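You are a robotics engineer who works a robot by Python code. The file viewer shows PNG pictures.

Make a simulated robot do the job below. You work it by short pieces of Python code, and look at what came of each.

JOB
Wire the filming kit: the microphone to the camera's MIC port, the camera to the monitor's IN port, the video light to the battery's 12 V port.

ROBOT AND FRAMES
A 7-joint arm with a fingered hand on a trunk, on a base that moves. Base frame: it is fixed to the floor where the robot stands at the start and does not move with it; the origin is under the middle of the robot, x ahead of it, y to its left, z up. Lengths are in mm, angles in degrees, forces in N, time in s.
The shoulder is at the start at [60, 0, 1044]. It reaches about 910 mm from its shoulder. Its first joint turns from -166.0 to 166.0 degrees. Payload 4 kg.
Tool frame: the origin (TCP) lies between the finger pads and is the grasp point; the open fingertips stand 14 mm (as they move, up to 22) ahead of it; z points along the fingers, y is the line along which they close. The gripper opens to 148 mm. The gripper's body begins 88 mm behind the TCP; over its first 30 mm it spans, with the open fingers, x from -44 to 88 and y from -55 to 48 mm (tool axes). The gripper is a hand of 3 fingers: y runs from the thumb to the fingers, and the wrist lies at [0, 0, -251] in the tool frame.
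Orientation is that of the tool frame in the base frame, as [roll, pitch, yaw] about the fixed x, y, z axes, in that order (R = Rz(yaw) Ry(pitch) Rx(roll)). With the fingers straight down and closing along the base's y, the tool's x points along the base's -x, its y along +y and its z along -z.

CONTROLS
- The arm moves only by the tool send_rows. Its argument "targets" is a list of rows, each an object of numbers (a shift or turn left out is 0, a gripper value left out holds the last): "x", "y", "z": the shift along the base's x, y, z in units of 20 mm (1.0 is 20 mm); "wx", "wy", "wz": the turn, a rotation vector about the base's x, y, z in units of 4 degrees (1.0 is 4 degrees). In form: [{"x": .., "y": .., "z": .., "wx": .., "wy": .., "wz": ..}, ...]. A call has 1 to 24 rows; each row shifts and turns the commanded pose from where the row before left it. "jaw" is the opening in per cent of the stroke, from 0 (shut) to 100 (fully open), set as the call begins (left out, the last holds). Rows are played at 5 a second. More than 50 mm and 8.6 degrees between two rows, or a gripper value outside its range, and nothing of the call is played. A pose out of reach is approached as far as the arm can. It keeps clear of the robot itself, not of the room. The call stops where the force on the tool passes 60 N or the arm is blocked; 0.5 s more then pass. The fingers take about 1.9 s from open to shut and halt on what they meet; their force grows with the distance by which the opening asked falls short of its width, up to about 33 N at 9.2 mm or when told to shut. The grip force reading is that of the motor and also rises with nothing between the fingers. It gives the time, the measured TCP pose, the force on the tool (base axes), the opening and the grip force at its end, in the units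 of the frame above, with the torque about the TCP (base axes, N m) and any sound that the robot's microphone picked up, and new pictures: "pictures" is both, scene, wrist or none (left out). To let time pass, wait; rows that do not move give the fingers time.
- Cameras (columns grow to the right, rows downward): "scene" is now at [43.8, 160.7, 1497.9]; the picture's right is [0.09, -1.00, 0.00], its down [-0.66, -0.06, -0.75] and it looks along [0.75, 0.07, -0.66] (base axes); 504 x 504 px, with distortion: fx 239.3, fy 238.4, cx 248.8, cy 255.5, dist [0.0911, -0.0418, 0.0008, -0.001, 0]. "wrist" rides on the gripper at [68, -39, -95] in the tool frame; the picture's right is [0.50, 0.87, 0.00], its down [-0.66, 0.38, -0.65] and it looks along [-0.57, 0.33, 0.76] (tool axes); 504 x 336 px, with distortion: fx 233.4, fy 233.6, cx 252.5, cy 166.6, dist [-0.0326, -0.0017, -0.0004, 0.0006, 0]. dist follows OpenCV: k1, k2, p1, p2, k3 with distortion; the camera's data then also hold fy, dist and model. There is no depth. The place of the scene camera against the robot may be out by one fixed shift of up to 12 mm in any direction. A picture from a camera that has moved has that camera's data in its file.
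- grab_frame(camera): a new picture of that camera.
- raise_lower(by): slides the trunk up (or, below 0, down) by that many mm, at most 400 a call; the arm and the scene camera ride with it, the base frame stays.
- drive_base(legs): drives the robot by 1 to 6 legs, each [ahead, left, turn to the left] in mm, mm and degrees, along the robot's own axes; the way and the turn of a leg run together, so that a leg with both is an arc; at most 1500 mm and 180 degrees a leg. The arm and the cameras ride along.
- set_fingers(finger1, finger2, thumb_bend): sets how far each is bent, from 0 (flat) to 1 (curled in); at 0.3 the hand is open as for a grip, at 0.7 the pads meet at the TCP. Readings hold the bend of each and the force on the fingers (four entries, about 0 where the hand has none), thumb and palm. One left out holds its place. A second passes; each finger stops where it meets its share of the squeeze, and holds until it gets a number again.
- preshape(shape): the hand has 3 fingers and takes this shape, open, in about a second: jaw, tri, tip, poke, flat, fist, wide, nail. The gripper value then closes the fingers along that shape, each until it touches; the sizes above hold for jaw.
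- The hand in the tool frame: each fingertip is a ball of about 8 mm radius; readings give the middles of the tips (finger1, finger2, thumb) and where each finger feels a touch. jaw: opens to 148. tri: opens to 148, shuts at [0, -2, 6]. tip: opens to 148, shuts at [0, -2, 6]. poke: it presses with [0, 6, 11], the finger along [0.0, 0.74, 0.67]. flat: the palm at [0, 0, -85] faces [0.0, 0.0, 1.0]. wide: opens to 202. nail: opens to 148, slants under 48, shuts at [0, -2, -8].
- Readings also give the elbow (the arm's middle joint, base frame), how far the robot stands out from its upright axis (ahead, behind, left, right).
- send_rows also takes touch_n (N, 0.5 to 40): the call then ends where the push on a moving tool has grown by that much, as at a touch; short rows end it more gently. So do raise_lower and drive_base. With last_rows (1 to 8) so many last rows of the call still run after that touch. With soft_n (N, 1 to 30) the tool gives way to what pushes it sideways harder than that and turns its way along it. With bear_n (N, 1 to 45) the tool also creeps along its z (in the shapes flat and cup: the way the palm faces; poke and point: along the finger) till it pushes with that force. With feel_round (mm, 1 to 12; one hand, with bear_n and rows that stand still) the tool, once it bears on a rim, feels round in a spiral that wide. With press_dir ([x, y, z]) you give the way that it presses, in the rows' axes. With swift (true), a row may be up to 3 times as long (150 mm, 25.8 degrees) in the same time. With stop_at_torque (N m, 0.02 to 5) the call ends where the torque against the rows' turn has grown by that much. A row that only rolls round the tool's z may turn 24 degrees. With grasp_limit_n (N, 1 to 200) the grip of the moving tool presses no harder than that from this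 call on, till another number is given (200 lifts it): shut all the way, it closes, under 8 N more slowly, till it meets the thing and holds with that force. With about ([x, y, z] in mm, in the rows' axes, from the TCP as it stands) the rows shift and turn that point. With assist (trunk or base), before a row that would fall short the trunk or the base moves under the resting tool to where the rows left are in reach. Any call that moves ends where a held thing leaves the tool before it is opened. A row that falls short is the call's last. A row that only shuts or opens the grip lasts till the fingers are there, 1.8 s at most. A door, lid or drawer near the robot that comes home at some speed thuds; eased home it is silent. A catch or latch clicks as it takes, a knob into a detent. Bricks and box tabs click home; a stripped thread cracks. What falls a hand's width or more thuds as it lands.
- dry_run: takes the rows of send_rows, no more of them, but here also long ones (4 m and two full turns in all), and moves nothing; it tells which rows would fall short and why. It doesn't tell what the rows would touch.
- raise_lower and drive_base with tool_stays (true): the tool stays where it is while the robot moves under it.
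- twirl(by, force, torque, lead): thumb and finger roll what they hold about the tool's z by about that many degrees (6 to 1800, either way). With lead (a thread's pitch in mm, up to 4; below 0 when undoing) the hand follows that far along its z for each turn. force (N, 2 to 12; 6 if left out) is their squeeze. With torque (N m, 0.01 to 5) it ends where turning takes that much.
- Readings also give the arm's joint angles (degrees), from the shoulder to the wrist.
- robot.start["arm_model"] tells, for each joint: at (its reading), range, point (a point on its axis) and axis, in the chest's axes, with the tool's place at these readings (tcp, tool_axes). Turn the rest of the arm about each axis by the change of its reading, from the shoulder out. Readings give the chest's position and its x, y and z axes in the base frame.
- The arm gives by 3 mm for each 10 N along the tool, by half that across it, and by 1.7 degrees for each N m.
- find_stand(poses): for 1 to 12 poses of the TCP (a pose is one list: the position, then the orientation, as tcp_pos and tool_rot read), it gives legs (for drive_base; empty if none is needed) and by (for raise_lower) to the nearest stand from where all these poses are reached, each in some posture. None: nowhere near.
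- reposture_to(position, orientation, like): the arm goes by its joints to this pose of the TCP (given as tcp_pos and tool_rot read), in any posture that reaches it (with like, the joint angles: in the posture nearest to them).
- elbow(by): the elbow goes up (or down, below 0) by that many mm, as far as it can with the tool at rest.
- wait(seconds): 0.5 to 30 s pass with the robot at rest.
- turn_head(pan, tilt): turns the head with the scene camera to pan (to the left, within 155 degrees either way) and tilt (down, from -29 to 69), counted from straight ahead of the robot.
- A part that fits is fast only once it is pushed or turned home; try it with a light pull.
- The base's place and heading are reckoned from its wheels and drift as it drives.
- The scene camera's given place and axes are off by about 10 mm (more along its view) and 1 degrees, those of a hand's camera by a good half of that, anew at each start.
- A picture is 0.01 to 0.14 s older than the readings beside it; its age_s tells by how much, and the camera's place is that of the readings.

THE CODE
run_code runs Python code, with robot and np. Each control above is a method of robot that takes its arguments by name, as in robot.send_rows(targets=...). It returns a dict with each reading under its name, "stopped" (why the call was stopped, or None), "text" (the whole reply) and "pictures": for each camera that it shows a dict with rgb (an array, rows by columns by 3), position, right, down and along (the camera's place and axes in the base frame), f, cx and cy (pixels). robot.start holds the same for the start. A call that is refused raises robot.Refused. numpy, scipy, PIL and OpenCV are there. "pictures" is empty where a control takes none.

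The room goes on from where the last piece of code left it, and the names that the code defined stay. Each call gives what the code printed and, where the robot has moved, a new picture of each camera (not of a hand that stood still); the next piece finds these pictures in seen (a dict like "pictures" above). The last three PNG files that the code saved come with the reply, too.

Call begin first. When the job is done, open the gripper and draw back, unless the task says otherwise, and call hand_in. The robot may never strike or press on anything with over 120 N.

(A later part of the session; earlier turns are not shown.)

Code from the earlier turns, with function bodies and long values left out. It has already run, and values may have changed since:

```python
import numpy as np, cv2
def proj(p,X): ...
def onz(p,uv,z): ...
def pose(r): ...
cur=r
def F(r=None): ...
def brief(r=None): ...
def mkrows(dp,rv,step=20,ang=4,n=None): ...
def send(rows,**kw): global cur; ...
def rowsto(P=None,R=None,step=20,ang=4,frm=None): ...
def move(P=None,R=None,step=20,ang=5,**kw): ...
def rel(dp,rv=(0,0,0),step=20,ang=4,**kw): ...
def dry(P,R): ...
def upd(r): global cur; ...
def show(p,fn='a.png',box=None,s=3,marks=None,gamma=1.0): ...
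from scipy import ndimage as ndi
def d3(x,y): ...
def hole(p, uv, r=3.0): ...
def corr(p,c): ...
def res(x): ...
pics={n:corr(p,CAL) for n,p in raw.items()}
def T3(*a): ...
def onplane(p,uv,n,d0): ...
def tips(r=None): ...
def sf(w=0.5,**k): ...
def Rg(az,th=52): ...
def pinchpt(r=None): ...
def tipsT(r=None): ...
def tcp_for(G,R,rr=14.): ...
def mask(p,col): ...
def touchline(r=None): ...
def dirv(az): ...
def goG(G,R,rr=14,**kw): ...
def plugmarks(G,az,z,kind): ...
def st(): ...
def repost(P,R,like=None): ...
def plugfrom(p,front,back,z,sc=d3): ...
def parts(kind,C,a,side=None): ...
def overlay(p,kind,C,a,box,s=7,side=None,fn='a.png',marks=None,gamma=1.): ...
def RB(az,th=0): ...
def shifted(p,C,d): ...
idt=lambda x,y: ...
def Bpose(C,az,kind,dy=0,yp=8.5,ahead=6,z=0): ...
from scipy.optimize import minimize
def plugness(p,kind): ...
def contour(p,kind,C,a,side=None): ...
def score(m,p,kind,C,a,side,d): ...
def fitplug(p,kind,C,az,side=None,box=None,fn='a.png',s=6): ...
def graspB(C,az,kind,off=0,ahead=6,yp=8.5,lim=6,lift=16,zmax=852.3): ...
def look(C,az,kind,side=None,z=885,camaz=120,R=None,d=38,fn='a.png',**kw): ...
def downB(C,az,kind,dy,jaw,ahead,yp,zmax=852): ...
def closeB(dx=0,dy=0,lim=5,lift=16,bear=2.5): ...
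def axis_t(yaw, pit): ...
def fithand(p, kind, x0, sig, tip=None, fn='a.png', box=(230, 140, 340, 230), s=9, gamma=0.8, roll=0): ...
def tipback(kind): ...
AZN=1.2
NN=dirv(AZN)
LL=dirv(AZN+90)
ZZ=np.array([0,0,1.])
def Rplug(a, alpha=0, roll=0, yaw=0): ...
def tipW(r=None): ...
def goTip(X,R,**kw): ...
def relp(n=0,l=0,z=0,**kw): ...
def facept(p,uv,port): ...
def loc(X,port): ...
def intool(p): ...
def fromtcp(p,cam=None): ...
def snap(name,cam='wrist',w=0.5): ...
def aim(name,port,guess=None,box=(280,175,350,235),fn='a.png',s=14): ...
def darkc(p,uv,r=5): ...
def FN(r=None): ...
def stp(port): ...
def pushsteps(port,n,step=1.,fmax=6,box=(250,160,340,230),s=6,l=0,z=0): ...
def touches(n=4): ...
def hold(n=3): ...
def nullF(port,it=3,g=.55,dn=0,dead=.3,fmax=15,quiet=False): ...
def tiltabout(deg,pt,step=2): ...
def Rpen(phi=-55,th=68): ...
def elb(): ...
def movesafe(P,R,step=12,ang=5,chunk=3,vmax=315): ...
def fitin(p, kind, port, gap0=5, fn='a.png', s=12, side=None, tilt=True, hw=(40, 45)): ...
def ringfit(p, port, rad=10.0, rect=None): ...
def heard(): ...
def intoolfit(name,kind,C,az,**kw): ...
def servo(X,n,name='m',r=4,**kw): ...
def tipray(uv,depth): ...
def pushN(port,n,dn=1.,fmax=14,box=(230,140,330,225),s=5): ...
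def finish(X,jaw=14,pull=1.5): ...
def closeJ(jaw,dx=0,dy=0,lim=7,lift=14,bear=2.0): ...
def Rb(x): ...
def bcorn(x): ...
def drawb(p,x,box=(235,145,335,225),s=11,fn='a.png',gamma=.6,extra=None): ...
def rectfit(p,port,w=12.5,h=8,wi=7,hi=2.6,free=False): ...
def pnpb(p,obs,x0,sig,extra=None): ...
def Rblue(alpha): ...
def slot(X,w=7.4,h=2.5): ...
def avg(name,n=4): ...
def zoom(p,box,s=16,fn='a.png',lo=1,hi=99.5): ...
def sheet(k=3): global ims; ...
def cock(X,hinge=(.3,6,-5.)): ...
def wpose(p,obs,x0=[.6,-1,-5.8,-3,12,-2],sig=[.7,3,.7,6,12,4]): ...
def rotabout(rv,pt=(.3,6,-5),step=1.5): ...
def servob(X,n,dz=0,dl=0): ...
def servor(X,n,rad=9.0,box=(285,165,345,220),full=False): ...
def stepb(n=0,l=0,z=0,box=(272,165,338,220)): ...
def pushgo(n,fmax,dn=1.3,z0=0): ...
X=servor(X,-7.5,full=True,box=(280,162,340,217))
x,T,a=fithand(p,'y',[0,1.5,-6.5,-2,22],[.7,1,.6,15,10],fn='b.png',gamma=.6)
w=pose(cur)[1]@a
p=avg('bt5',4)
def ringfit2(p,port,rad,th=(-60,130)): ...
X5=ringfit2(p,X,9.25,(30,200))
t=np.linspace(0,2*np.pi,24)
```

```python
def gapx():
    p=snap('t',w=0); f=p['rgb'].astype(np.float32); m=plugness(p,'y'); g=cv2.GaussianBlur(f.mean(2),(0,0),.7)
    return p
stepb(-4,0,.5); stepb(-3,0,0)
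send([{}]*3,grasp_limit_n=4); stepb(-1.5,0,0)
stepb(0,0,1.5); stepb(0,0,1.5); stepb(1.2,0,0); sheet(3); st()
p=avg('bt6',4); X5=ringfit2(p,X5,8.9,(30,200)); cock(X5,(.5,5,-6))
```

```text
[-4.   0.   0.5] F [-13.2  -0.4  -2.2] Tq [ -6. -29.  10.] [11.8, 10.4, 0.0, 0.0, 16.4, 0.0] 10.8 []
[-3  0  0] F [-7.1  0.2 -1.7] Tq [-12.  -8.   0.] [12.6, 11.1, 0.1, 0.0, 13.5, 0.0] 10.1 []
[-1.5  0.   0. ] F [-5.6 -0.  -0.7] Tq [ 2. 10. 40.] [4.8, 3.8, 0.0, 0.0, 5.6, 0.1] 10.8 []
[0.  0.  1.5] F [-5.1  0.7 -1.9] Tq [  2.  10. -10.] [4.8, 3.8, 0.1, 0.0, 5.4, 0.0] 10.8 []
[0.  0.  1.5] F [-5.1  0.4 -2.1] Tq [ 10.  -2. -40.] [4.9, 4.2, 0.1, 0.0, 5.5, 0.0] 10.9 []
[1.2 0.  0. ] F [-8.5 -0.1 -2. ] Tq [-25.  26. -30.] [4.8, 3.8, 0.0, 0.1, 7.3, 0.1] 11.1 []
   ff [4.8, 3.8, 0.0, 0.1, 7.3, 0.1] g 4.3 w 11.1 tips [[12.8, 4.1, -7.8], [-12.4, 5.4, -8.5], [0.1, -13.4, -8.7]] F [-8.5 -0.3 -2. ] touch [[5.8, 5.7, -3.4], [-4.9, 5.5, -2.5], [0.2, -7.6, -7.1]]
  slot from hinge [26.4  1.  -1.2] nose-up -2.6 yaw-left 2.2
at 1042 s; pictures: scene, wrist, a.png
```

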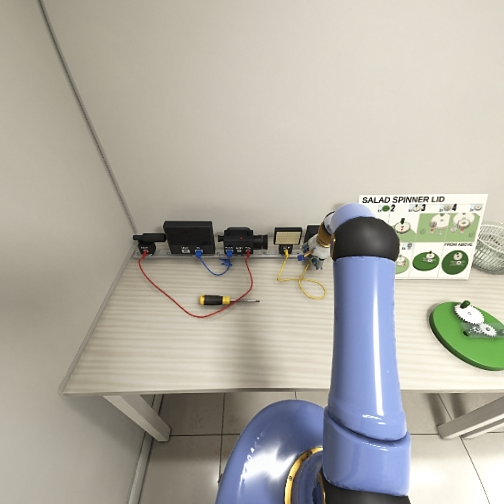

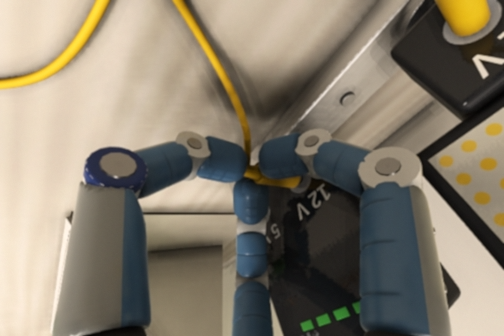

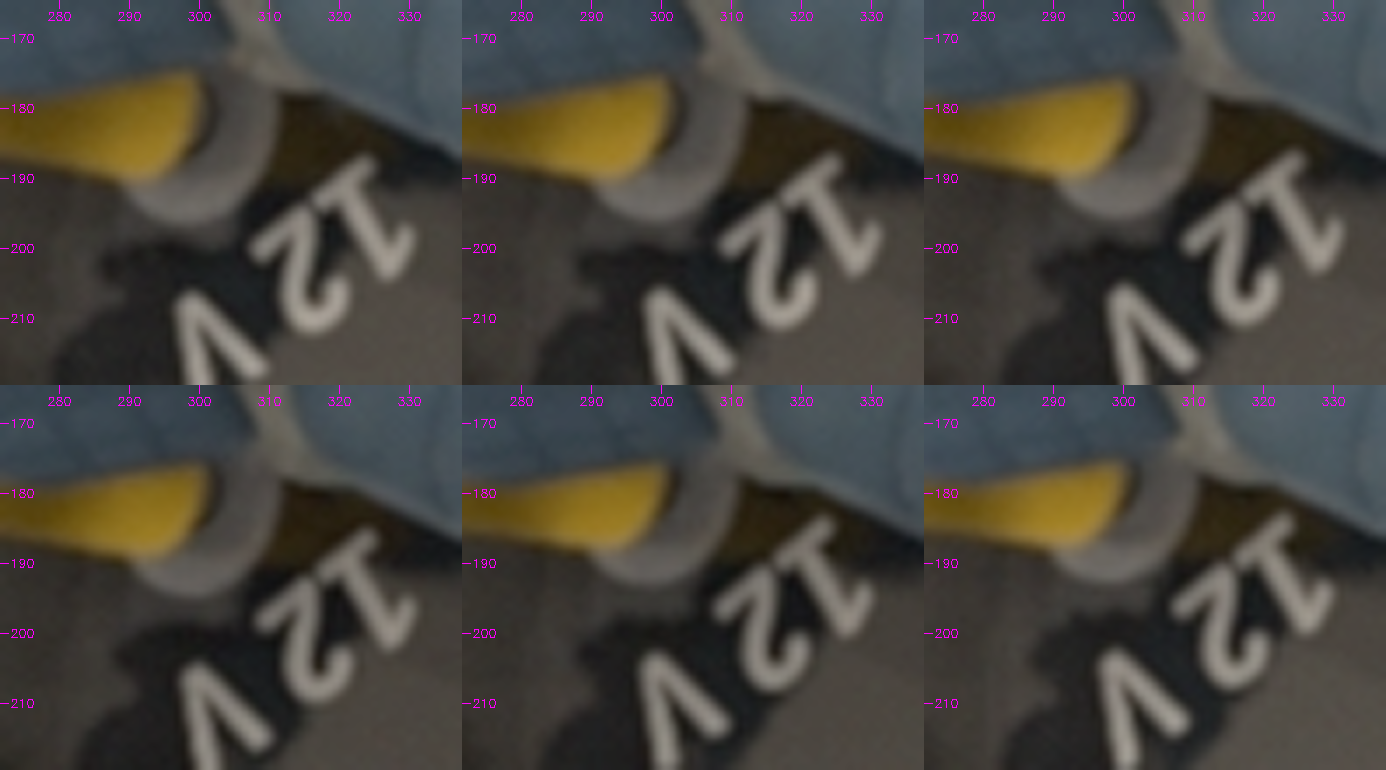

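```python
for i in range(6):
    f=FN(); stepb(float(np.clip((10+f[0])*.5,0,1.3)),0,1.0 if f[2]>-3 else -.3)
    if heard(): break
sheet(3); st()
```

```text
[0.8 0.  1. ] F [-8.9 -0.1 -2.3] Tq [-29.   6. -20.] [5.2, 3.4, 0.1, 0.0, 7.9, 0.0] 11.2 []
[0.5 0.  1. ] F [-9.2 -0.2 -2.4] Tq [-37.  18.  60.] [4.8, 3.8, 0.0, 0.1, 8.4, 0.0] 11.8 []
[0.4 0.  1. ] F [-10.5  -0.1  -1.9] Tq [-15.  24.   0.] [5.1, 3.5, 0.0, 0.0, 9.2, 0.0] 11.6 []
[0. 0. 1.] F [-9.8  0.  -2.3] Tq [-8. 12. 10.] [4.3, 4.1, 0.0, 0.0, 9.0, 0.0] 11.6 []
[0.1 0.  1. ] F [-9.7  0.2 -2.6] Tq [-15.  24.   0.] [4.8, 3.8, 0.0, 0.0, 8.5, 0.0] 11.5 []
[0.1 0.  1. ] F [-9.   0.6 -2.5] Tq [  8. -12. -10.] [4.9, 3.4, 0.0, 0.0, 8.3, 0.0] 11.5 []
   ff [4.9, 3.4, 0.0, 0.0, 8.3, 0.0] g 3.7 w 11.5 tips [[12.6, 4.5, -7.3], [-12.4, 5.4, -8.5], [0.1, -13.4, -8.7]] F [-9.   0.4 -2.5] touch [[5.5, 5.3, -1.1], [-4.8, 5.7, -1.1], [0.2, -9.2, -6.5]]
at 1047 s; pictures: scene, wrist, a.png
```

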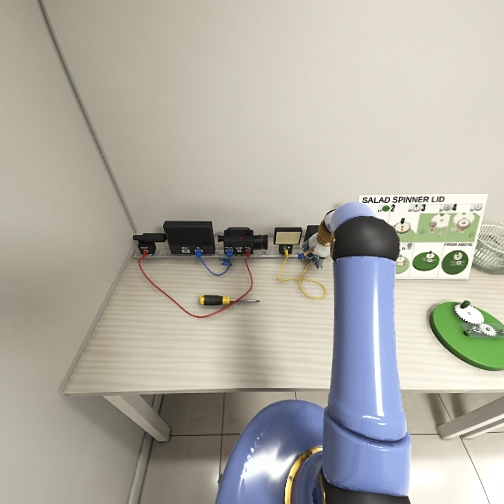

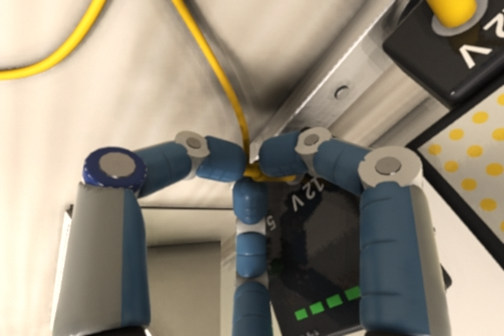

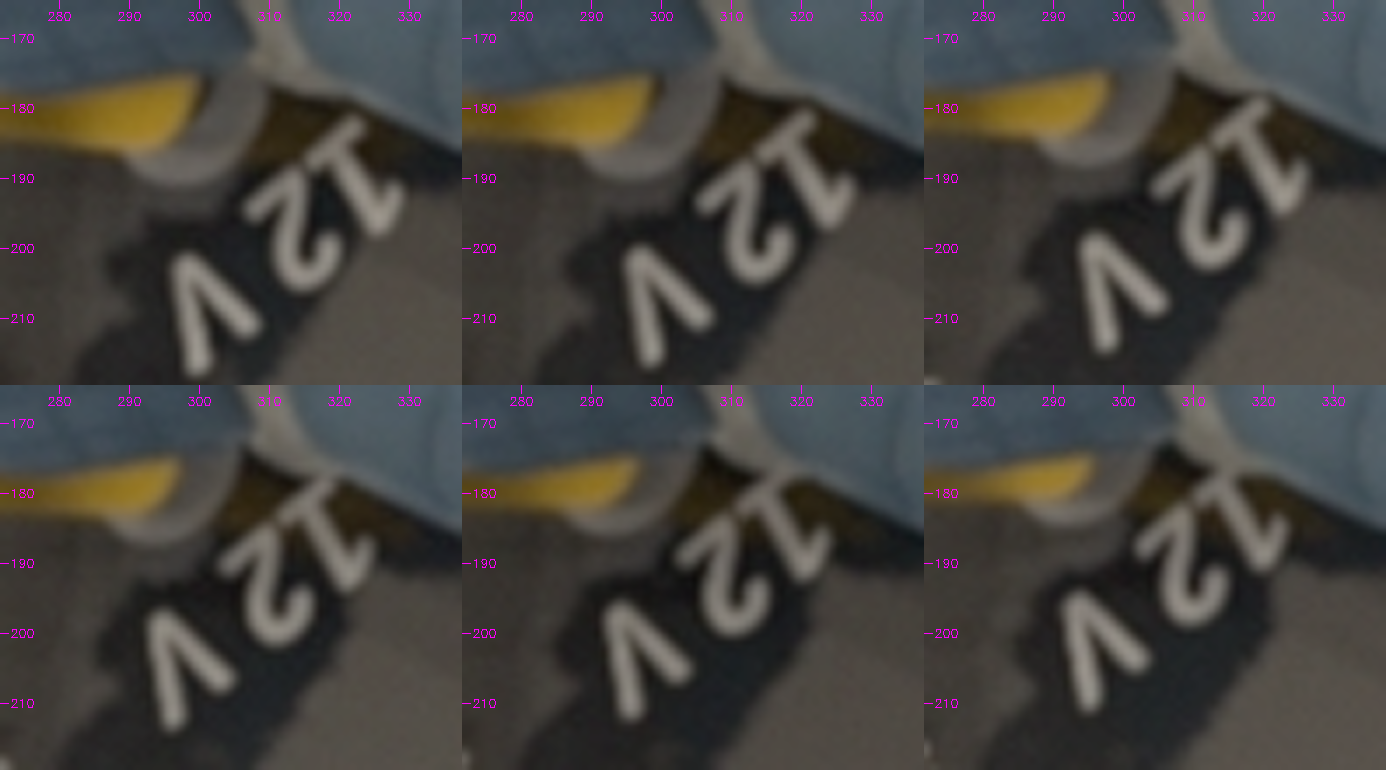

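```python
stepb(0,0,-.8)
send([{}]*3,jaw=0,grasp_limit_n=10); st(); print(heard())
pushgo(5,15,dn=1.3,z0=-1.0)
```

```text
[ 0.   0.  -0.8] F [-9.4 -0.3 -1.6] Tq [-20.   4. -20.] [4.5, 3.6, 0.0, 0.0, 8.4, 0.0] 11.5 []
   ff [7.8, 7.5, 0.0, 0.0, 11.5, 0.0] g 10.2 w 10.7 tips [[12.6, 4.5, -7.3], [-12.1, 3.9, -8.3], [0.1, -13.4, -8.7]] F [-9.6 -0.2 -1.5] touch [[6.1, 5.3, 0.0], [-5.0, 6.8, -0.6], [0.5, -9.2, -7.1]]
[]
[ 1.3  0.  -0.2] F [-11.3   0.8  -1.4] Tq [-34. -13.   0.] [8.0, 7.3, 0.0, 0.0, 13.3, 0.0] 10.8 []
[ 1.3  0.4 -0.2] F [-9.8 -0.3 -1.2] Tq [-24. -15.   0.] [7.5, 7.9, 0.0, 0.1, 12.3, 0.0] 10.8 ['heard: snap']
   ff [7.5, 7.9, 0.0, 0.1, 12.3, 0.0] g 9.7 w 10.8 tips [[13.5, 3.6, -7.2], [-12.1, 3.9, -8.3], [0.1, -13.4, -8.7]] F [-9.8 -0.5 -1.2] touch [[6.2, 4.6, -0.7], [-4.7, 6.0, -1.1], [0.3, -8.6, -7.4]]
at 1051 s; pictures: scene, wrist, a.png
```

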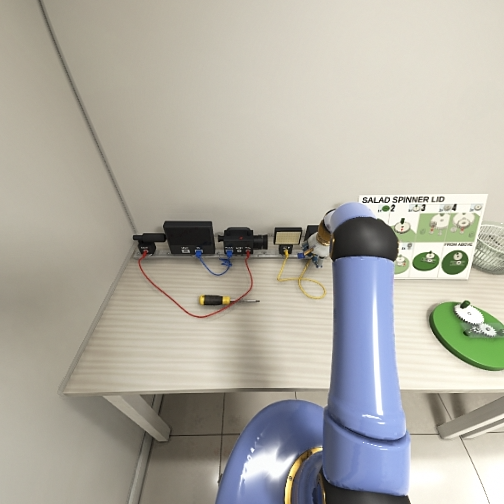

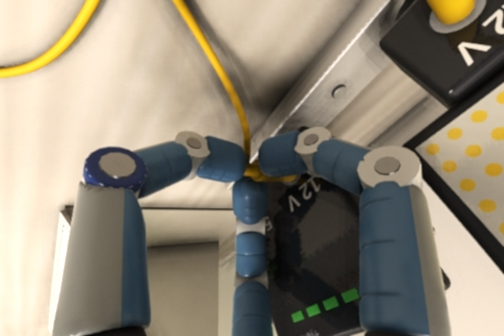

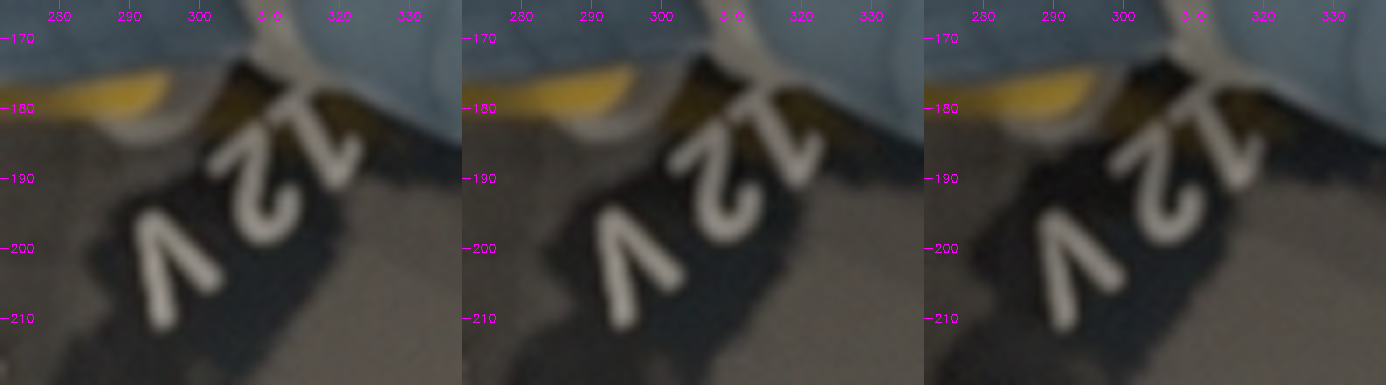

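```python
nullF(X,1,dn=1.2)
finish(X,jaw=17)
R=pose(cur)[1]; rel(-R[:,2]*30-NN*6,step=4,touch_n=2.5); brief()
move([805,-262,925],RB(1.2,8),step=8,ang=4,touch_n=2.5); brief()
send([{}]*4,jaw=45)
p=avg('done6',3); show(p,'b.png',None,2,gamma=.8); X3=ringfit(p,X,9.0); x=fitin(p,'y',X3,0)
```

```text
tip [ 9.7 -1.7 13.3] F(n,l,z) [-11.7  -0.5  -0.8] ff [7.7, 8.2, 0.0, 0.0, 13.4, 0.0] w 10.8 stop  []
  tip [ 8.3 -1.4 13.5] F(n,l,z) [-12.5   0.2  -0.8] ff [8.0, 7.9, 0.0, 0.1, 13.6, 0.0] w 10.8 stop  []
  tip [ 9.9 -0.9 12. ] F(n,l,z) [-8.2  0.6 -0.9] ff [7.9, 8.4, 0.0, 0.0, 10.9, 0.0] w 10.7 stop  []
  tip [ 7.3 -1.9 11.1] F(n,l,z) [-5.4  0.6 -1.2] ff [7.8, 7.2, 0.1, 0.0, 8.4, 0.0] w 10.5 stop  []
  tip [ 6.  -0.6  9.4] F(n,l,z) [-2.5 -0.5 -0.5] ff [7.5, 7.1, 0.0, 0.0, 6.1, 0.0] w 9.3 stop  []
  tip [3.4 0.6 9.6] F(n,l,z) [-4.7  0.5 -1. ] ff [5.4, 7.1, 0.0, 0.0, 4.0, 0.0] w 6.4 stop  []
  tip [ 2.8  0.6 10.4] F(n,l,z) [-1.3  0.5 -0.3] ff [4.3, 7.1, 0.0, 0.0, 4.5, 0.0] w 5.2 stop  []
  tip [2.  0.  8.3] F(n,l,z) [ 1.3 -0.1 -0. ] ff [5.4, 6.7, 0.0, 0.1, 2.0, 0.0] w 2.6 stop  []
  tip [2.  0.  8.3] F(n,l,z) [-0.1 -0.2 -0.2] ff [5.5, 6.9, 0.0, 0.0, 2.0, 0.1] w 2.5 stop  []
  tip [ 1.2 -1.5  9.8] F(n,l,z) [ 2.2 -0.1 -0.3] ff [5.3, 7.5, 0.1, 0.1, 2.3, 0.0] w 0.7 stop  []
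  tip [ 1.3 -1.4  9.4] F(n,l,z) [ 0.6 -0.   0.4] ff [5.7, 7.8, 0.0, 0.1, 2.7, 0.0] w 0.7 stop  []
t1065 stop: None P [ 862.5 -308.4  894.1] z [0.39, 0.01, -0.92] F [ 0.1  0.1 -0.1] w 24.9 g 0.0 ff [0.0, 0.0, 0.1, 0.0, 0.0, 0.0] J [6, 49, -8, 78, 19, 32, -27] 
   ff [0.0, 0.0, 0.1, 0.0, 0.0, 0.0] g 0.0 w 24.9 tips [[18.4, 10.4, -8.1], [-17.7, 10.1, -7.8], [0.1, -19.9, -8.0]] F [ 0.1  0.1 -0.1] touch None
t1067 stop: None P [ 844.9 -307.2  922.5] z [0.39, 0.0, -0.92] F [-0.   0.4 -0.1] w 24.9 g 0.1 ff [0.0, 0.0, 0.0, 0.0, 0.0, 0.0] J [6, 43, -8, 83, 18, 32, -28] 
t1071 stop: None P [ 805.3 -260.9  925.3] z [0.14, 0.0, -0.99] F [-0.   0.3 -0.3] w 24.8 g 0.1 ff [0.1, 0.0, 0.0, 0.0, 0.1, 0.0] J [-3, 45, -13, 77, 13, 52, -15] 
ring [ 894.  -304.5  898.9] r 9.30 q 0.19
gap,l,z,yaw,pitch [ 0.3 -0.1  0.   2.5 -0.7]
at 1073 s; pictures: scene, wrist, b.png, a.png
```

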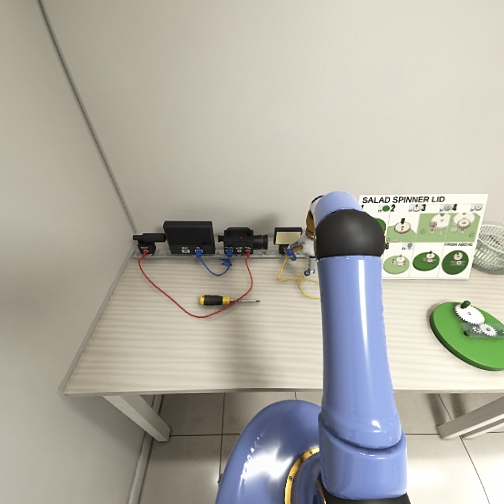

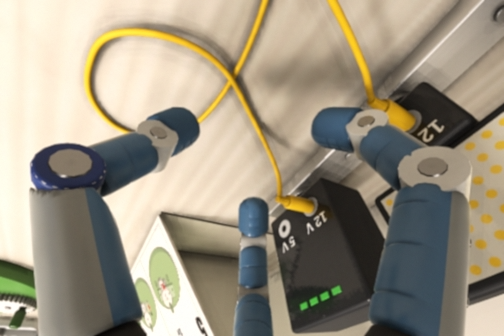

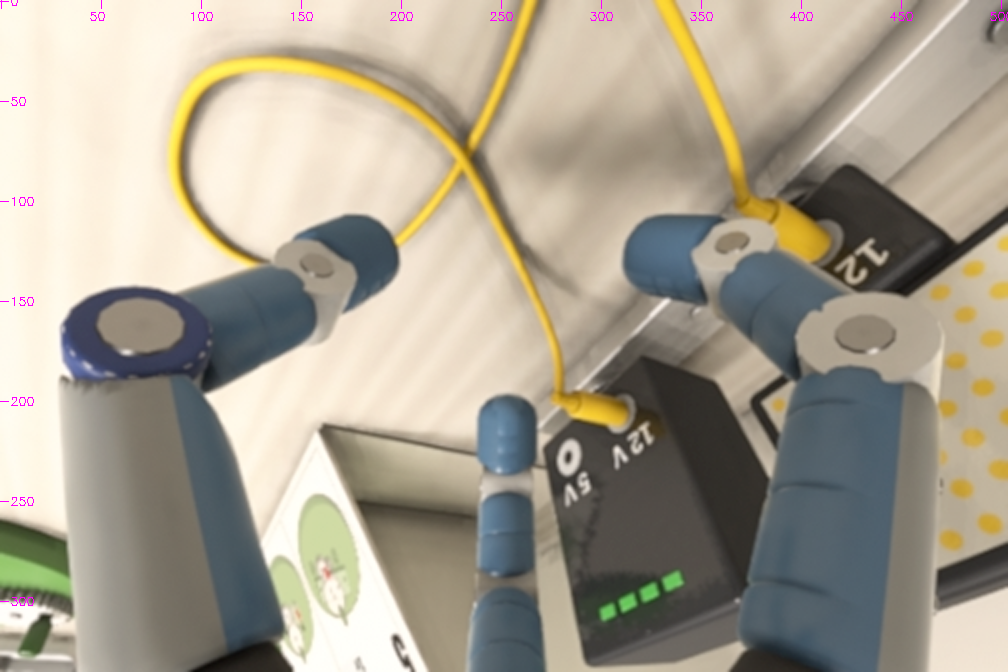

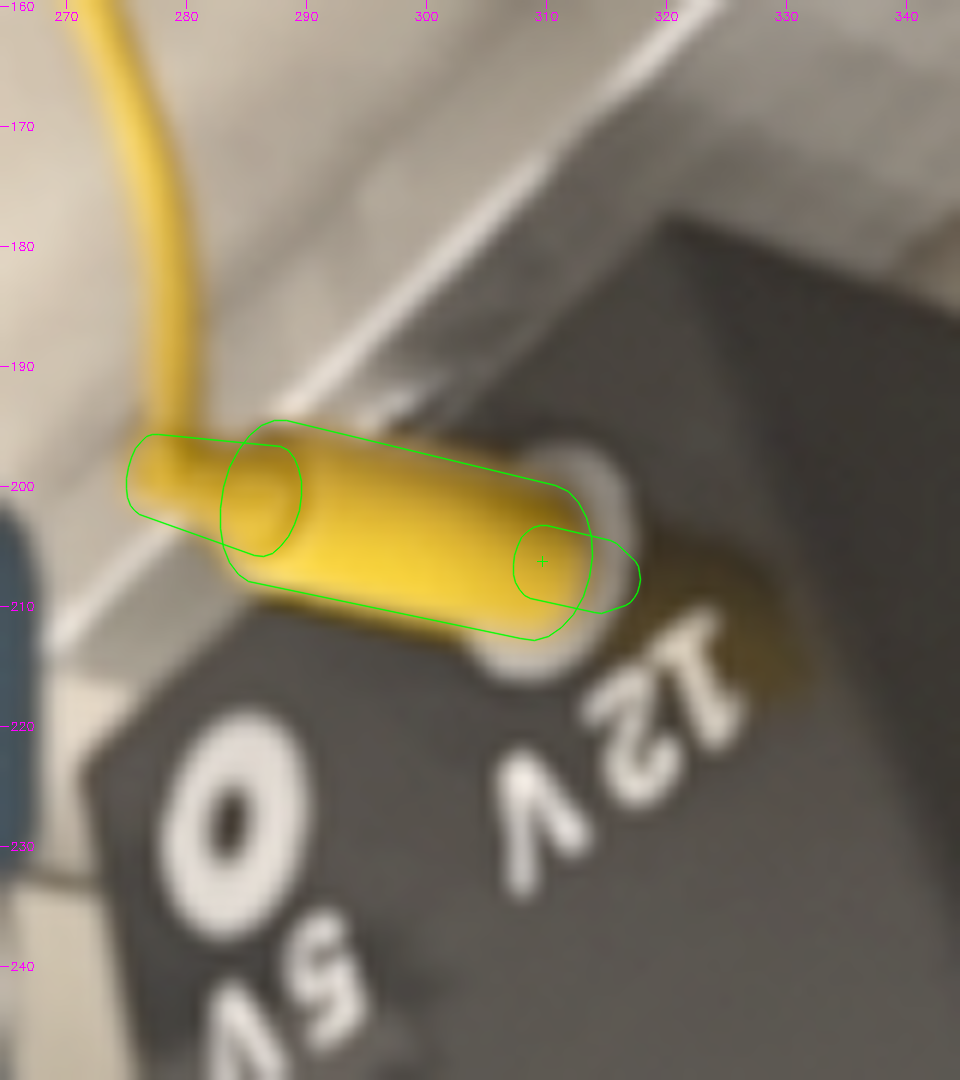

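```python
move([780,-250,975],RB(1,5),step=10)
movesafe(np.array([790,-20,965.]),RB(50,5),step=18)
p=avg('f1',3); show(p,'a.png',None,2,gamma=.75)
movesafe(np.array([740,110,965.]),RB(95,12),step=15)
p=avg('f2',3); show(p,'b.png',None,2,gamma=.75)
Xm=ringfit(p,np.array([881.3,333.4,900]),9.2); x=fitin(p,'r',Xm,0,fn='c.png',s=16,hw=(30,26))
```

```text
elbow [ 475.7 -123.9 1297. ]
t1079 stop: None P [789.2 -19.6 964.6] z [0.06, 0.06, -1.0] F [-0.4  0.3  0.5] w 66.4 g 0.1 ff [0.0, 0.0, 0.0, 0.1, 0.0, 0.0] J [-18, 47, -3, 64, 5, 65, -35] 
elbow [ 473.9 -102.3 1282.4]
t1083 stop: None P [741.6 110.4 964.3] z [-0.02, 0.21, -0.98] F [-0.9  0.7 -0.1] w 66.4 g 0.0 ff [0.0, 0.0, 0.0, 0.0, 0.0, 0.1] J [-21, 49, 12, 61, 2, 66, -68] 
ring [881.3 333.8 898.7] r 9.55 q 0.12
gap,l,z,yaw,pitch [ 1.1  0.   0.1  0.6 -0.5]
at 1083 s; pictures: scene, wrist, a.png, b.png, c.png
```

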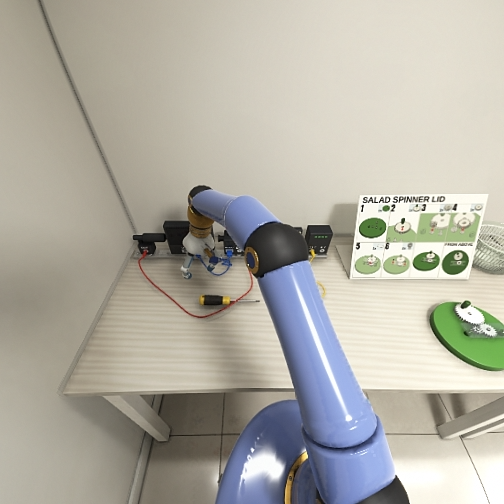

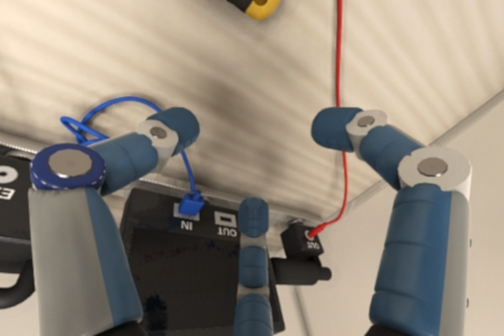

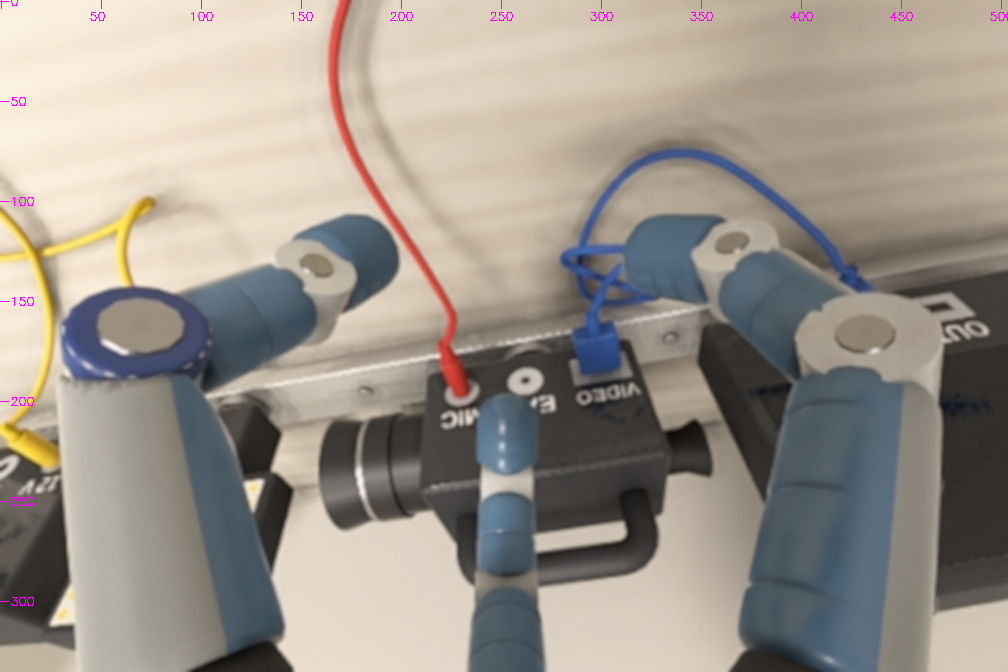

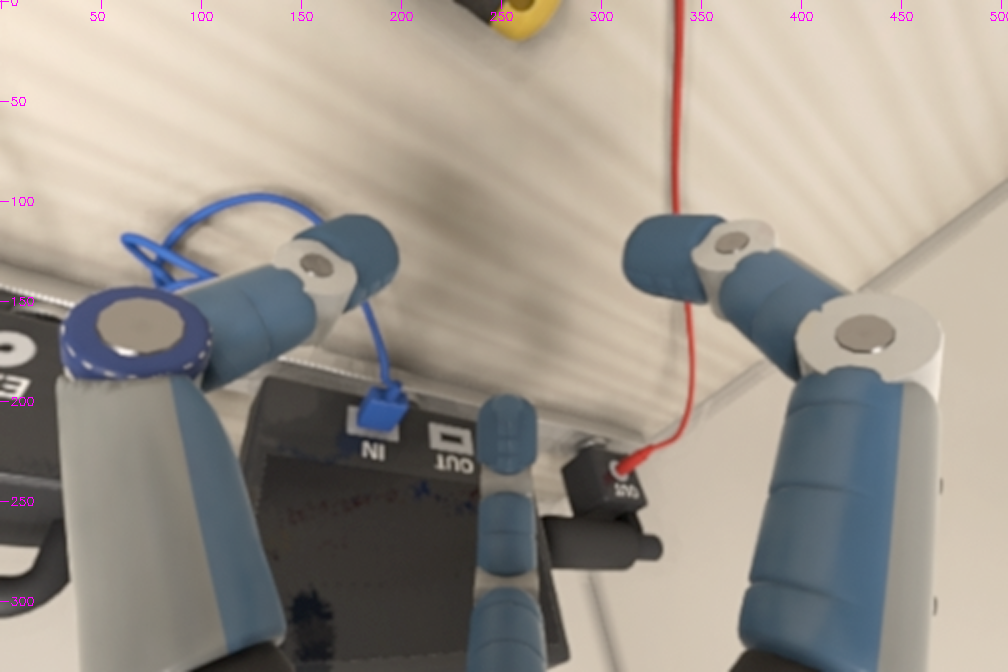

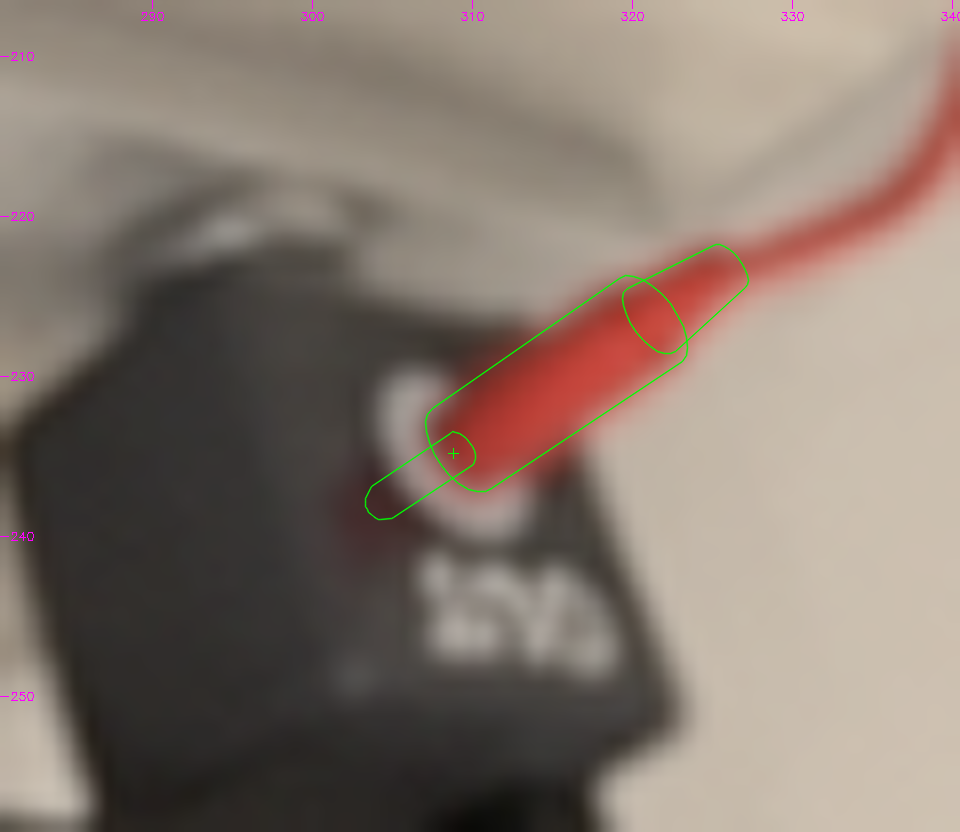

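```python
movesafe(np.array([640,-60,1040.]),RB(40,0),step=18)
upd(robot.preshape(shape='jaw')); send([{}]*8,jaw=100)
movesafe(np.array([500,-470,1060.]),RB(-20,0),step=20,ang=5)
upd(robot.wait(seconds=3)); brief()
s=snap('end','scene',0); show(s,'a.png',(110,190,400,380),4)
print('screwdriver tip',onz(s,(259.3,300.7),853),'handle end',onz(s,(198,299.5),866))
s0=pics['sc0']; print('before',onz(s0,(321,302),853),onz(s0,(261,300),866))
```

```text
elbow [ 348.  -157.3 1396.8]
t1088 stop: None P [ 640.9  -61.1 1040.4] z [0.0, 0.0, -1.0] F [-0.8  0.1  0.4] w 66.4 g 0.0 ff [0.0, 0.1, 0.0, 0.0, 0.1, 0.0] J [-22, 18, -3, 97, 1, 64, -22] 
elbow [ 289.5 -245.4 1421.2]
t1098 stop: None P [ 498.6 -469.6 1059.4] z [0.0, -0.0, -1.0] F [-0.5  0.1  0.4] w 147.4 g 0.0 ff [0.0, 0.0, 0.0, 0.1, 0.0, 0.1] J [13, 8, -32, 109, 5, 64, -28] 
t1101 stop: None P [ 498.6 -469.8 1059.9] z [0.0, -0.0, -1.0] F [ 0.1  0.  -0. ] w 147.4 g 0.1 ff [0.1, 0.0, 0.1, 0.0, 0.0, 0.0] J [13, 8, -32, 109, 5, 64, -28] 
screwdriver tip [663.9 -93.1 853. ] handle end [660.2 112.  866. ]
before [661.3 -91.8 853. ] [658.9 110.7 866. ]
at 1101 s; pictures: scene, wrist, a.png
```

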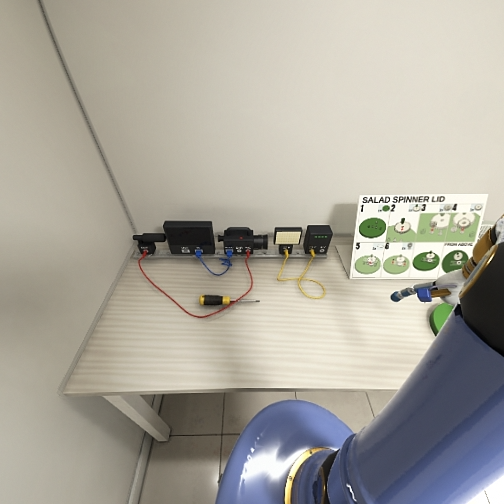

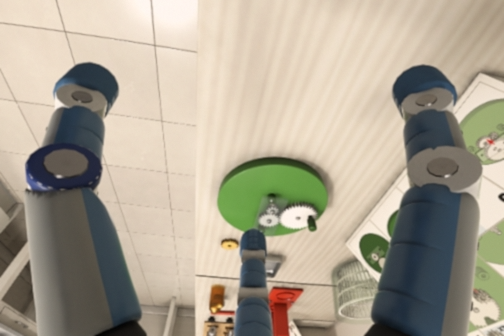

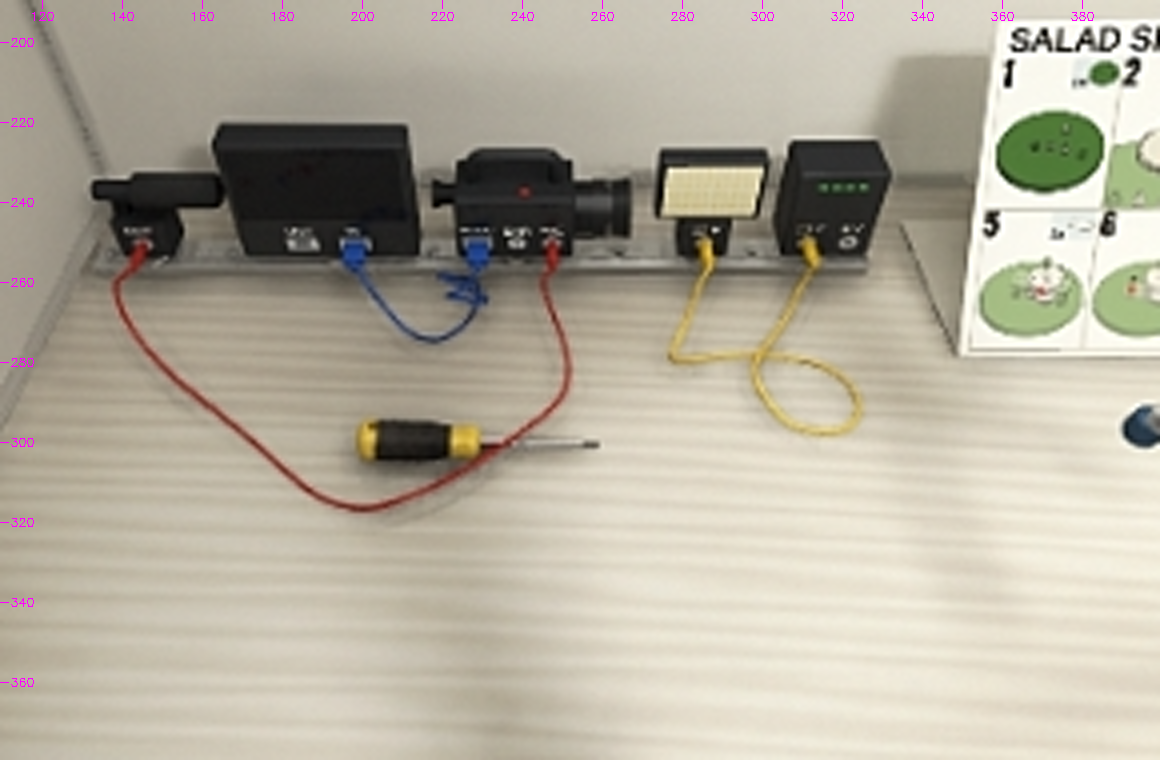

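Request:
hand_in()

```text
Handed in.
```

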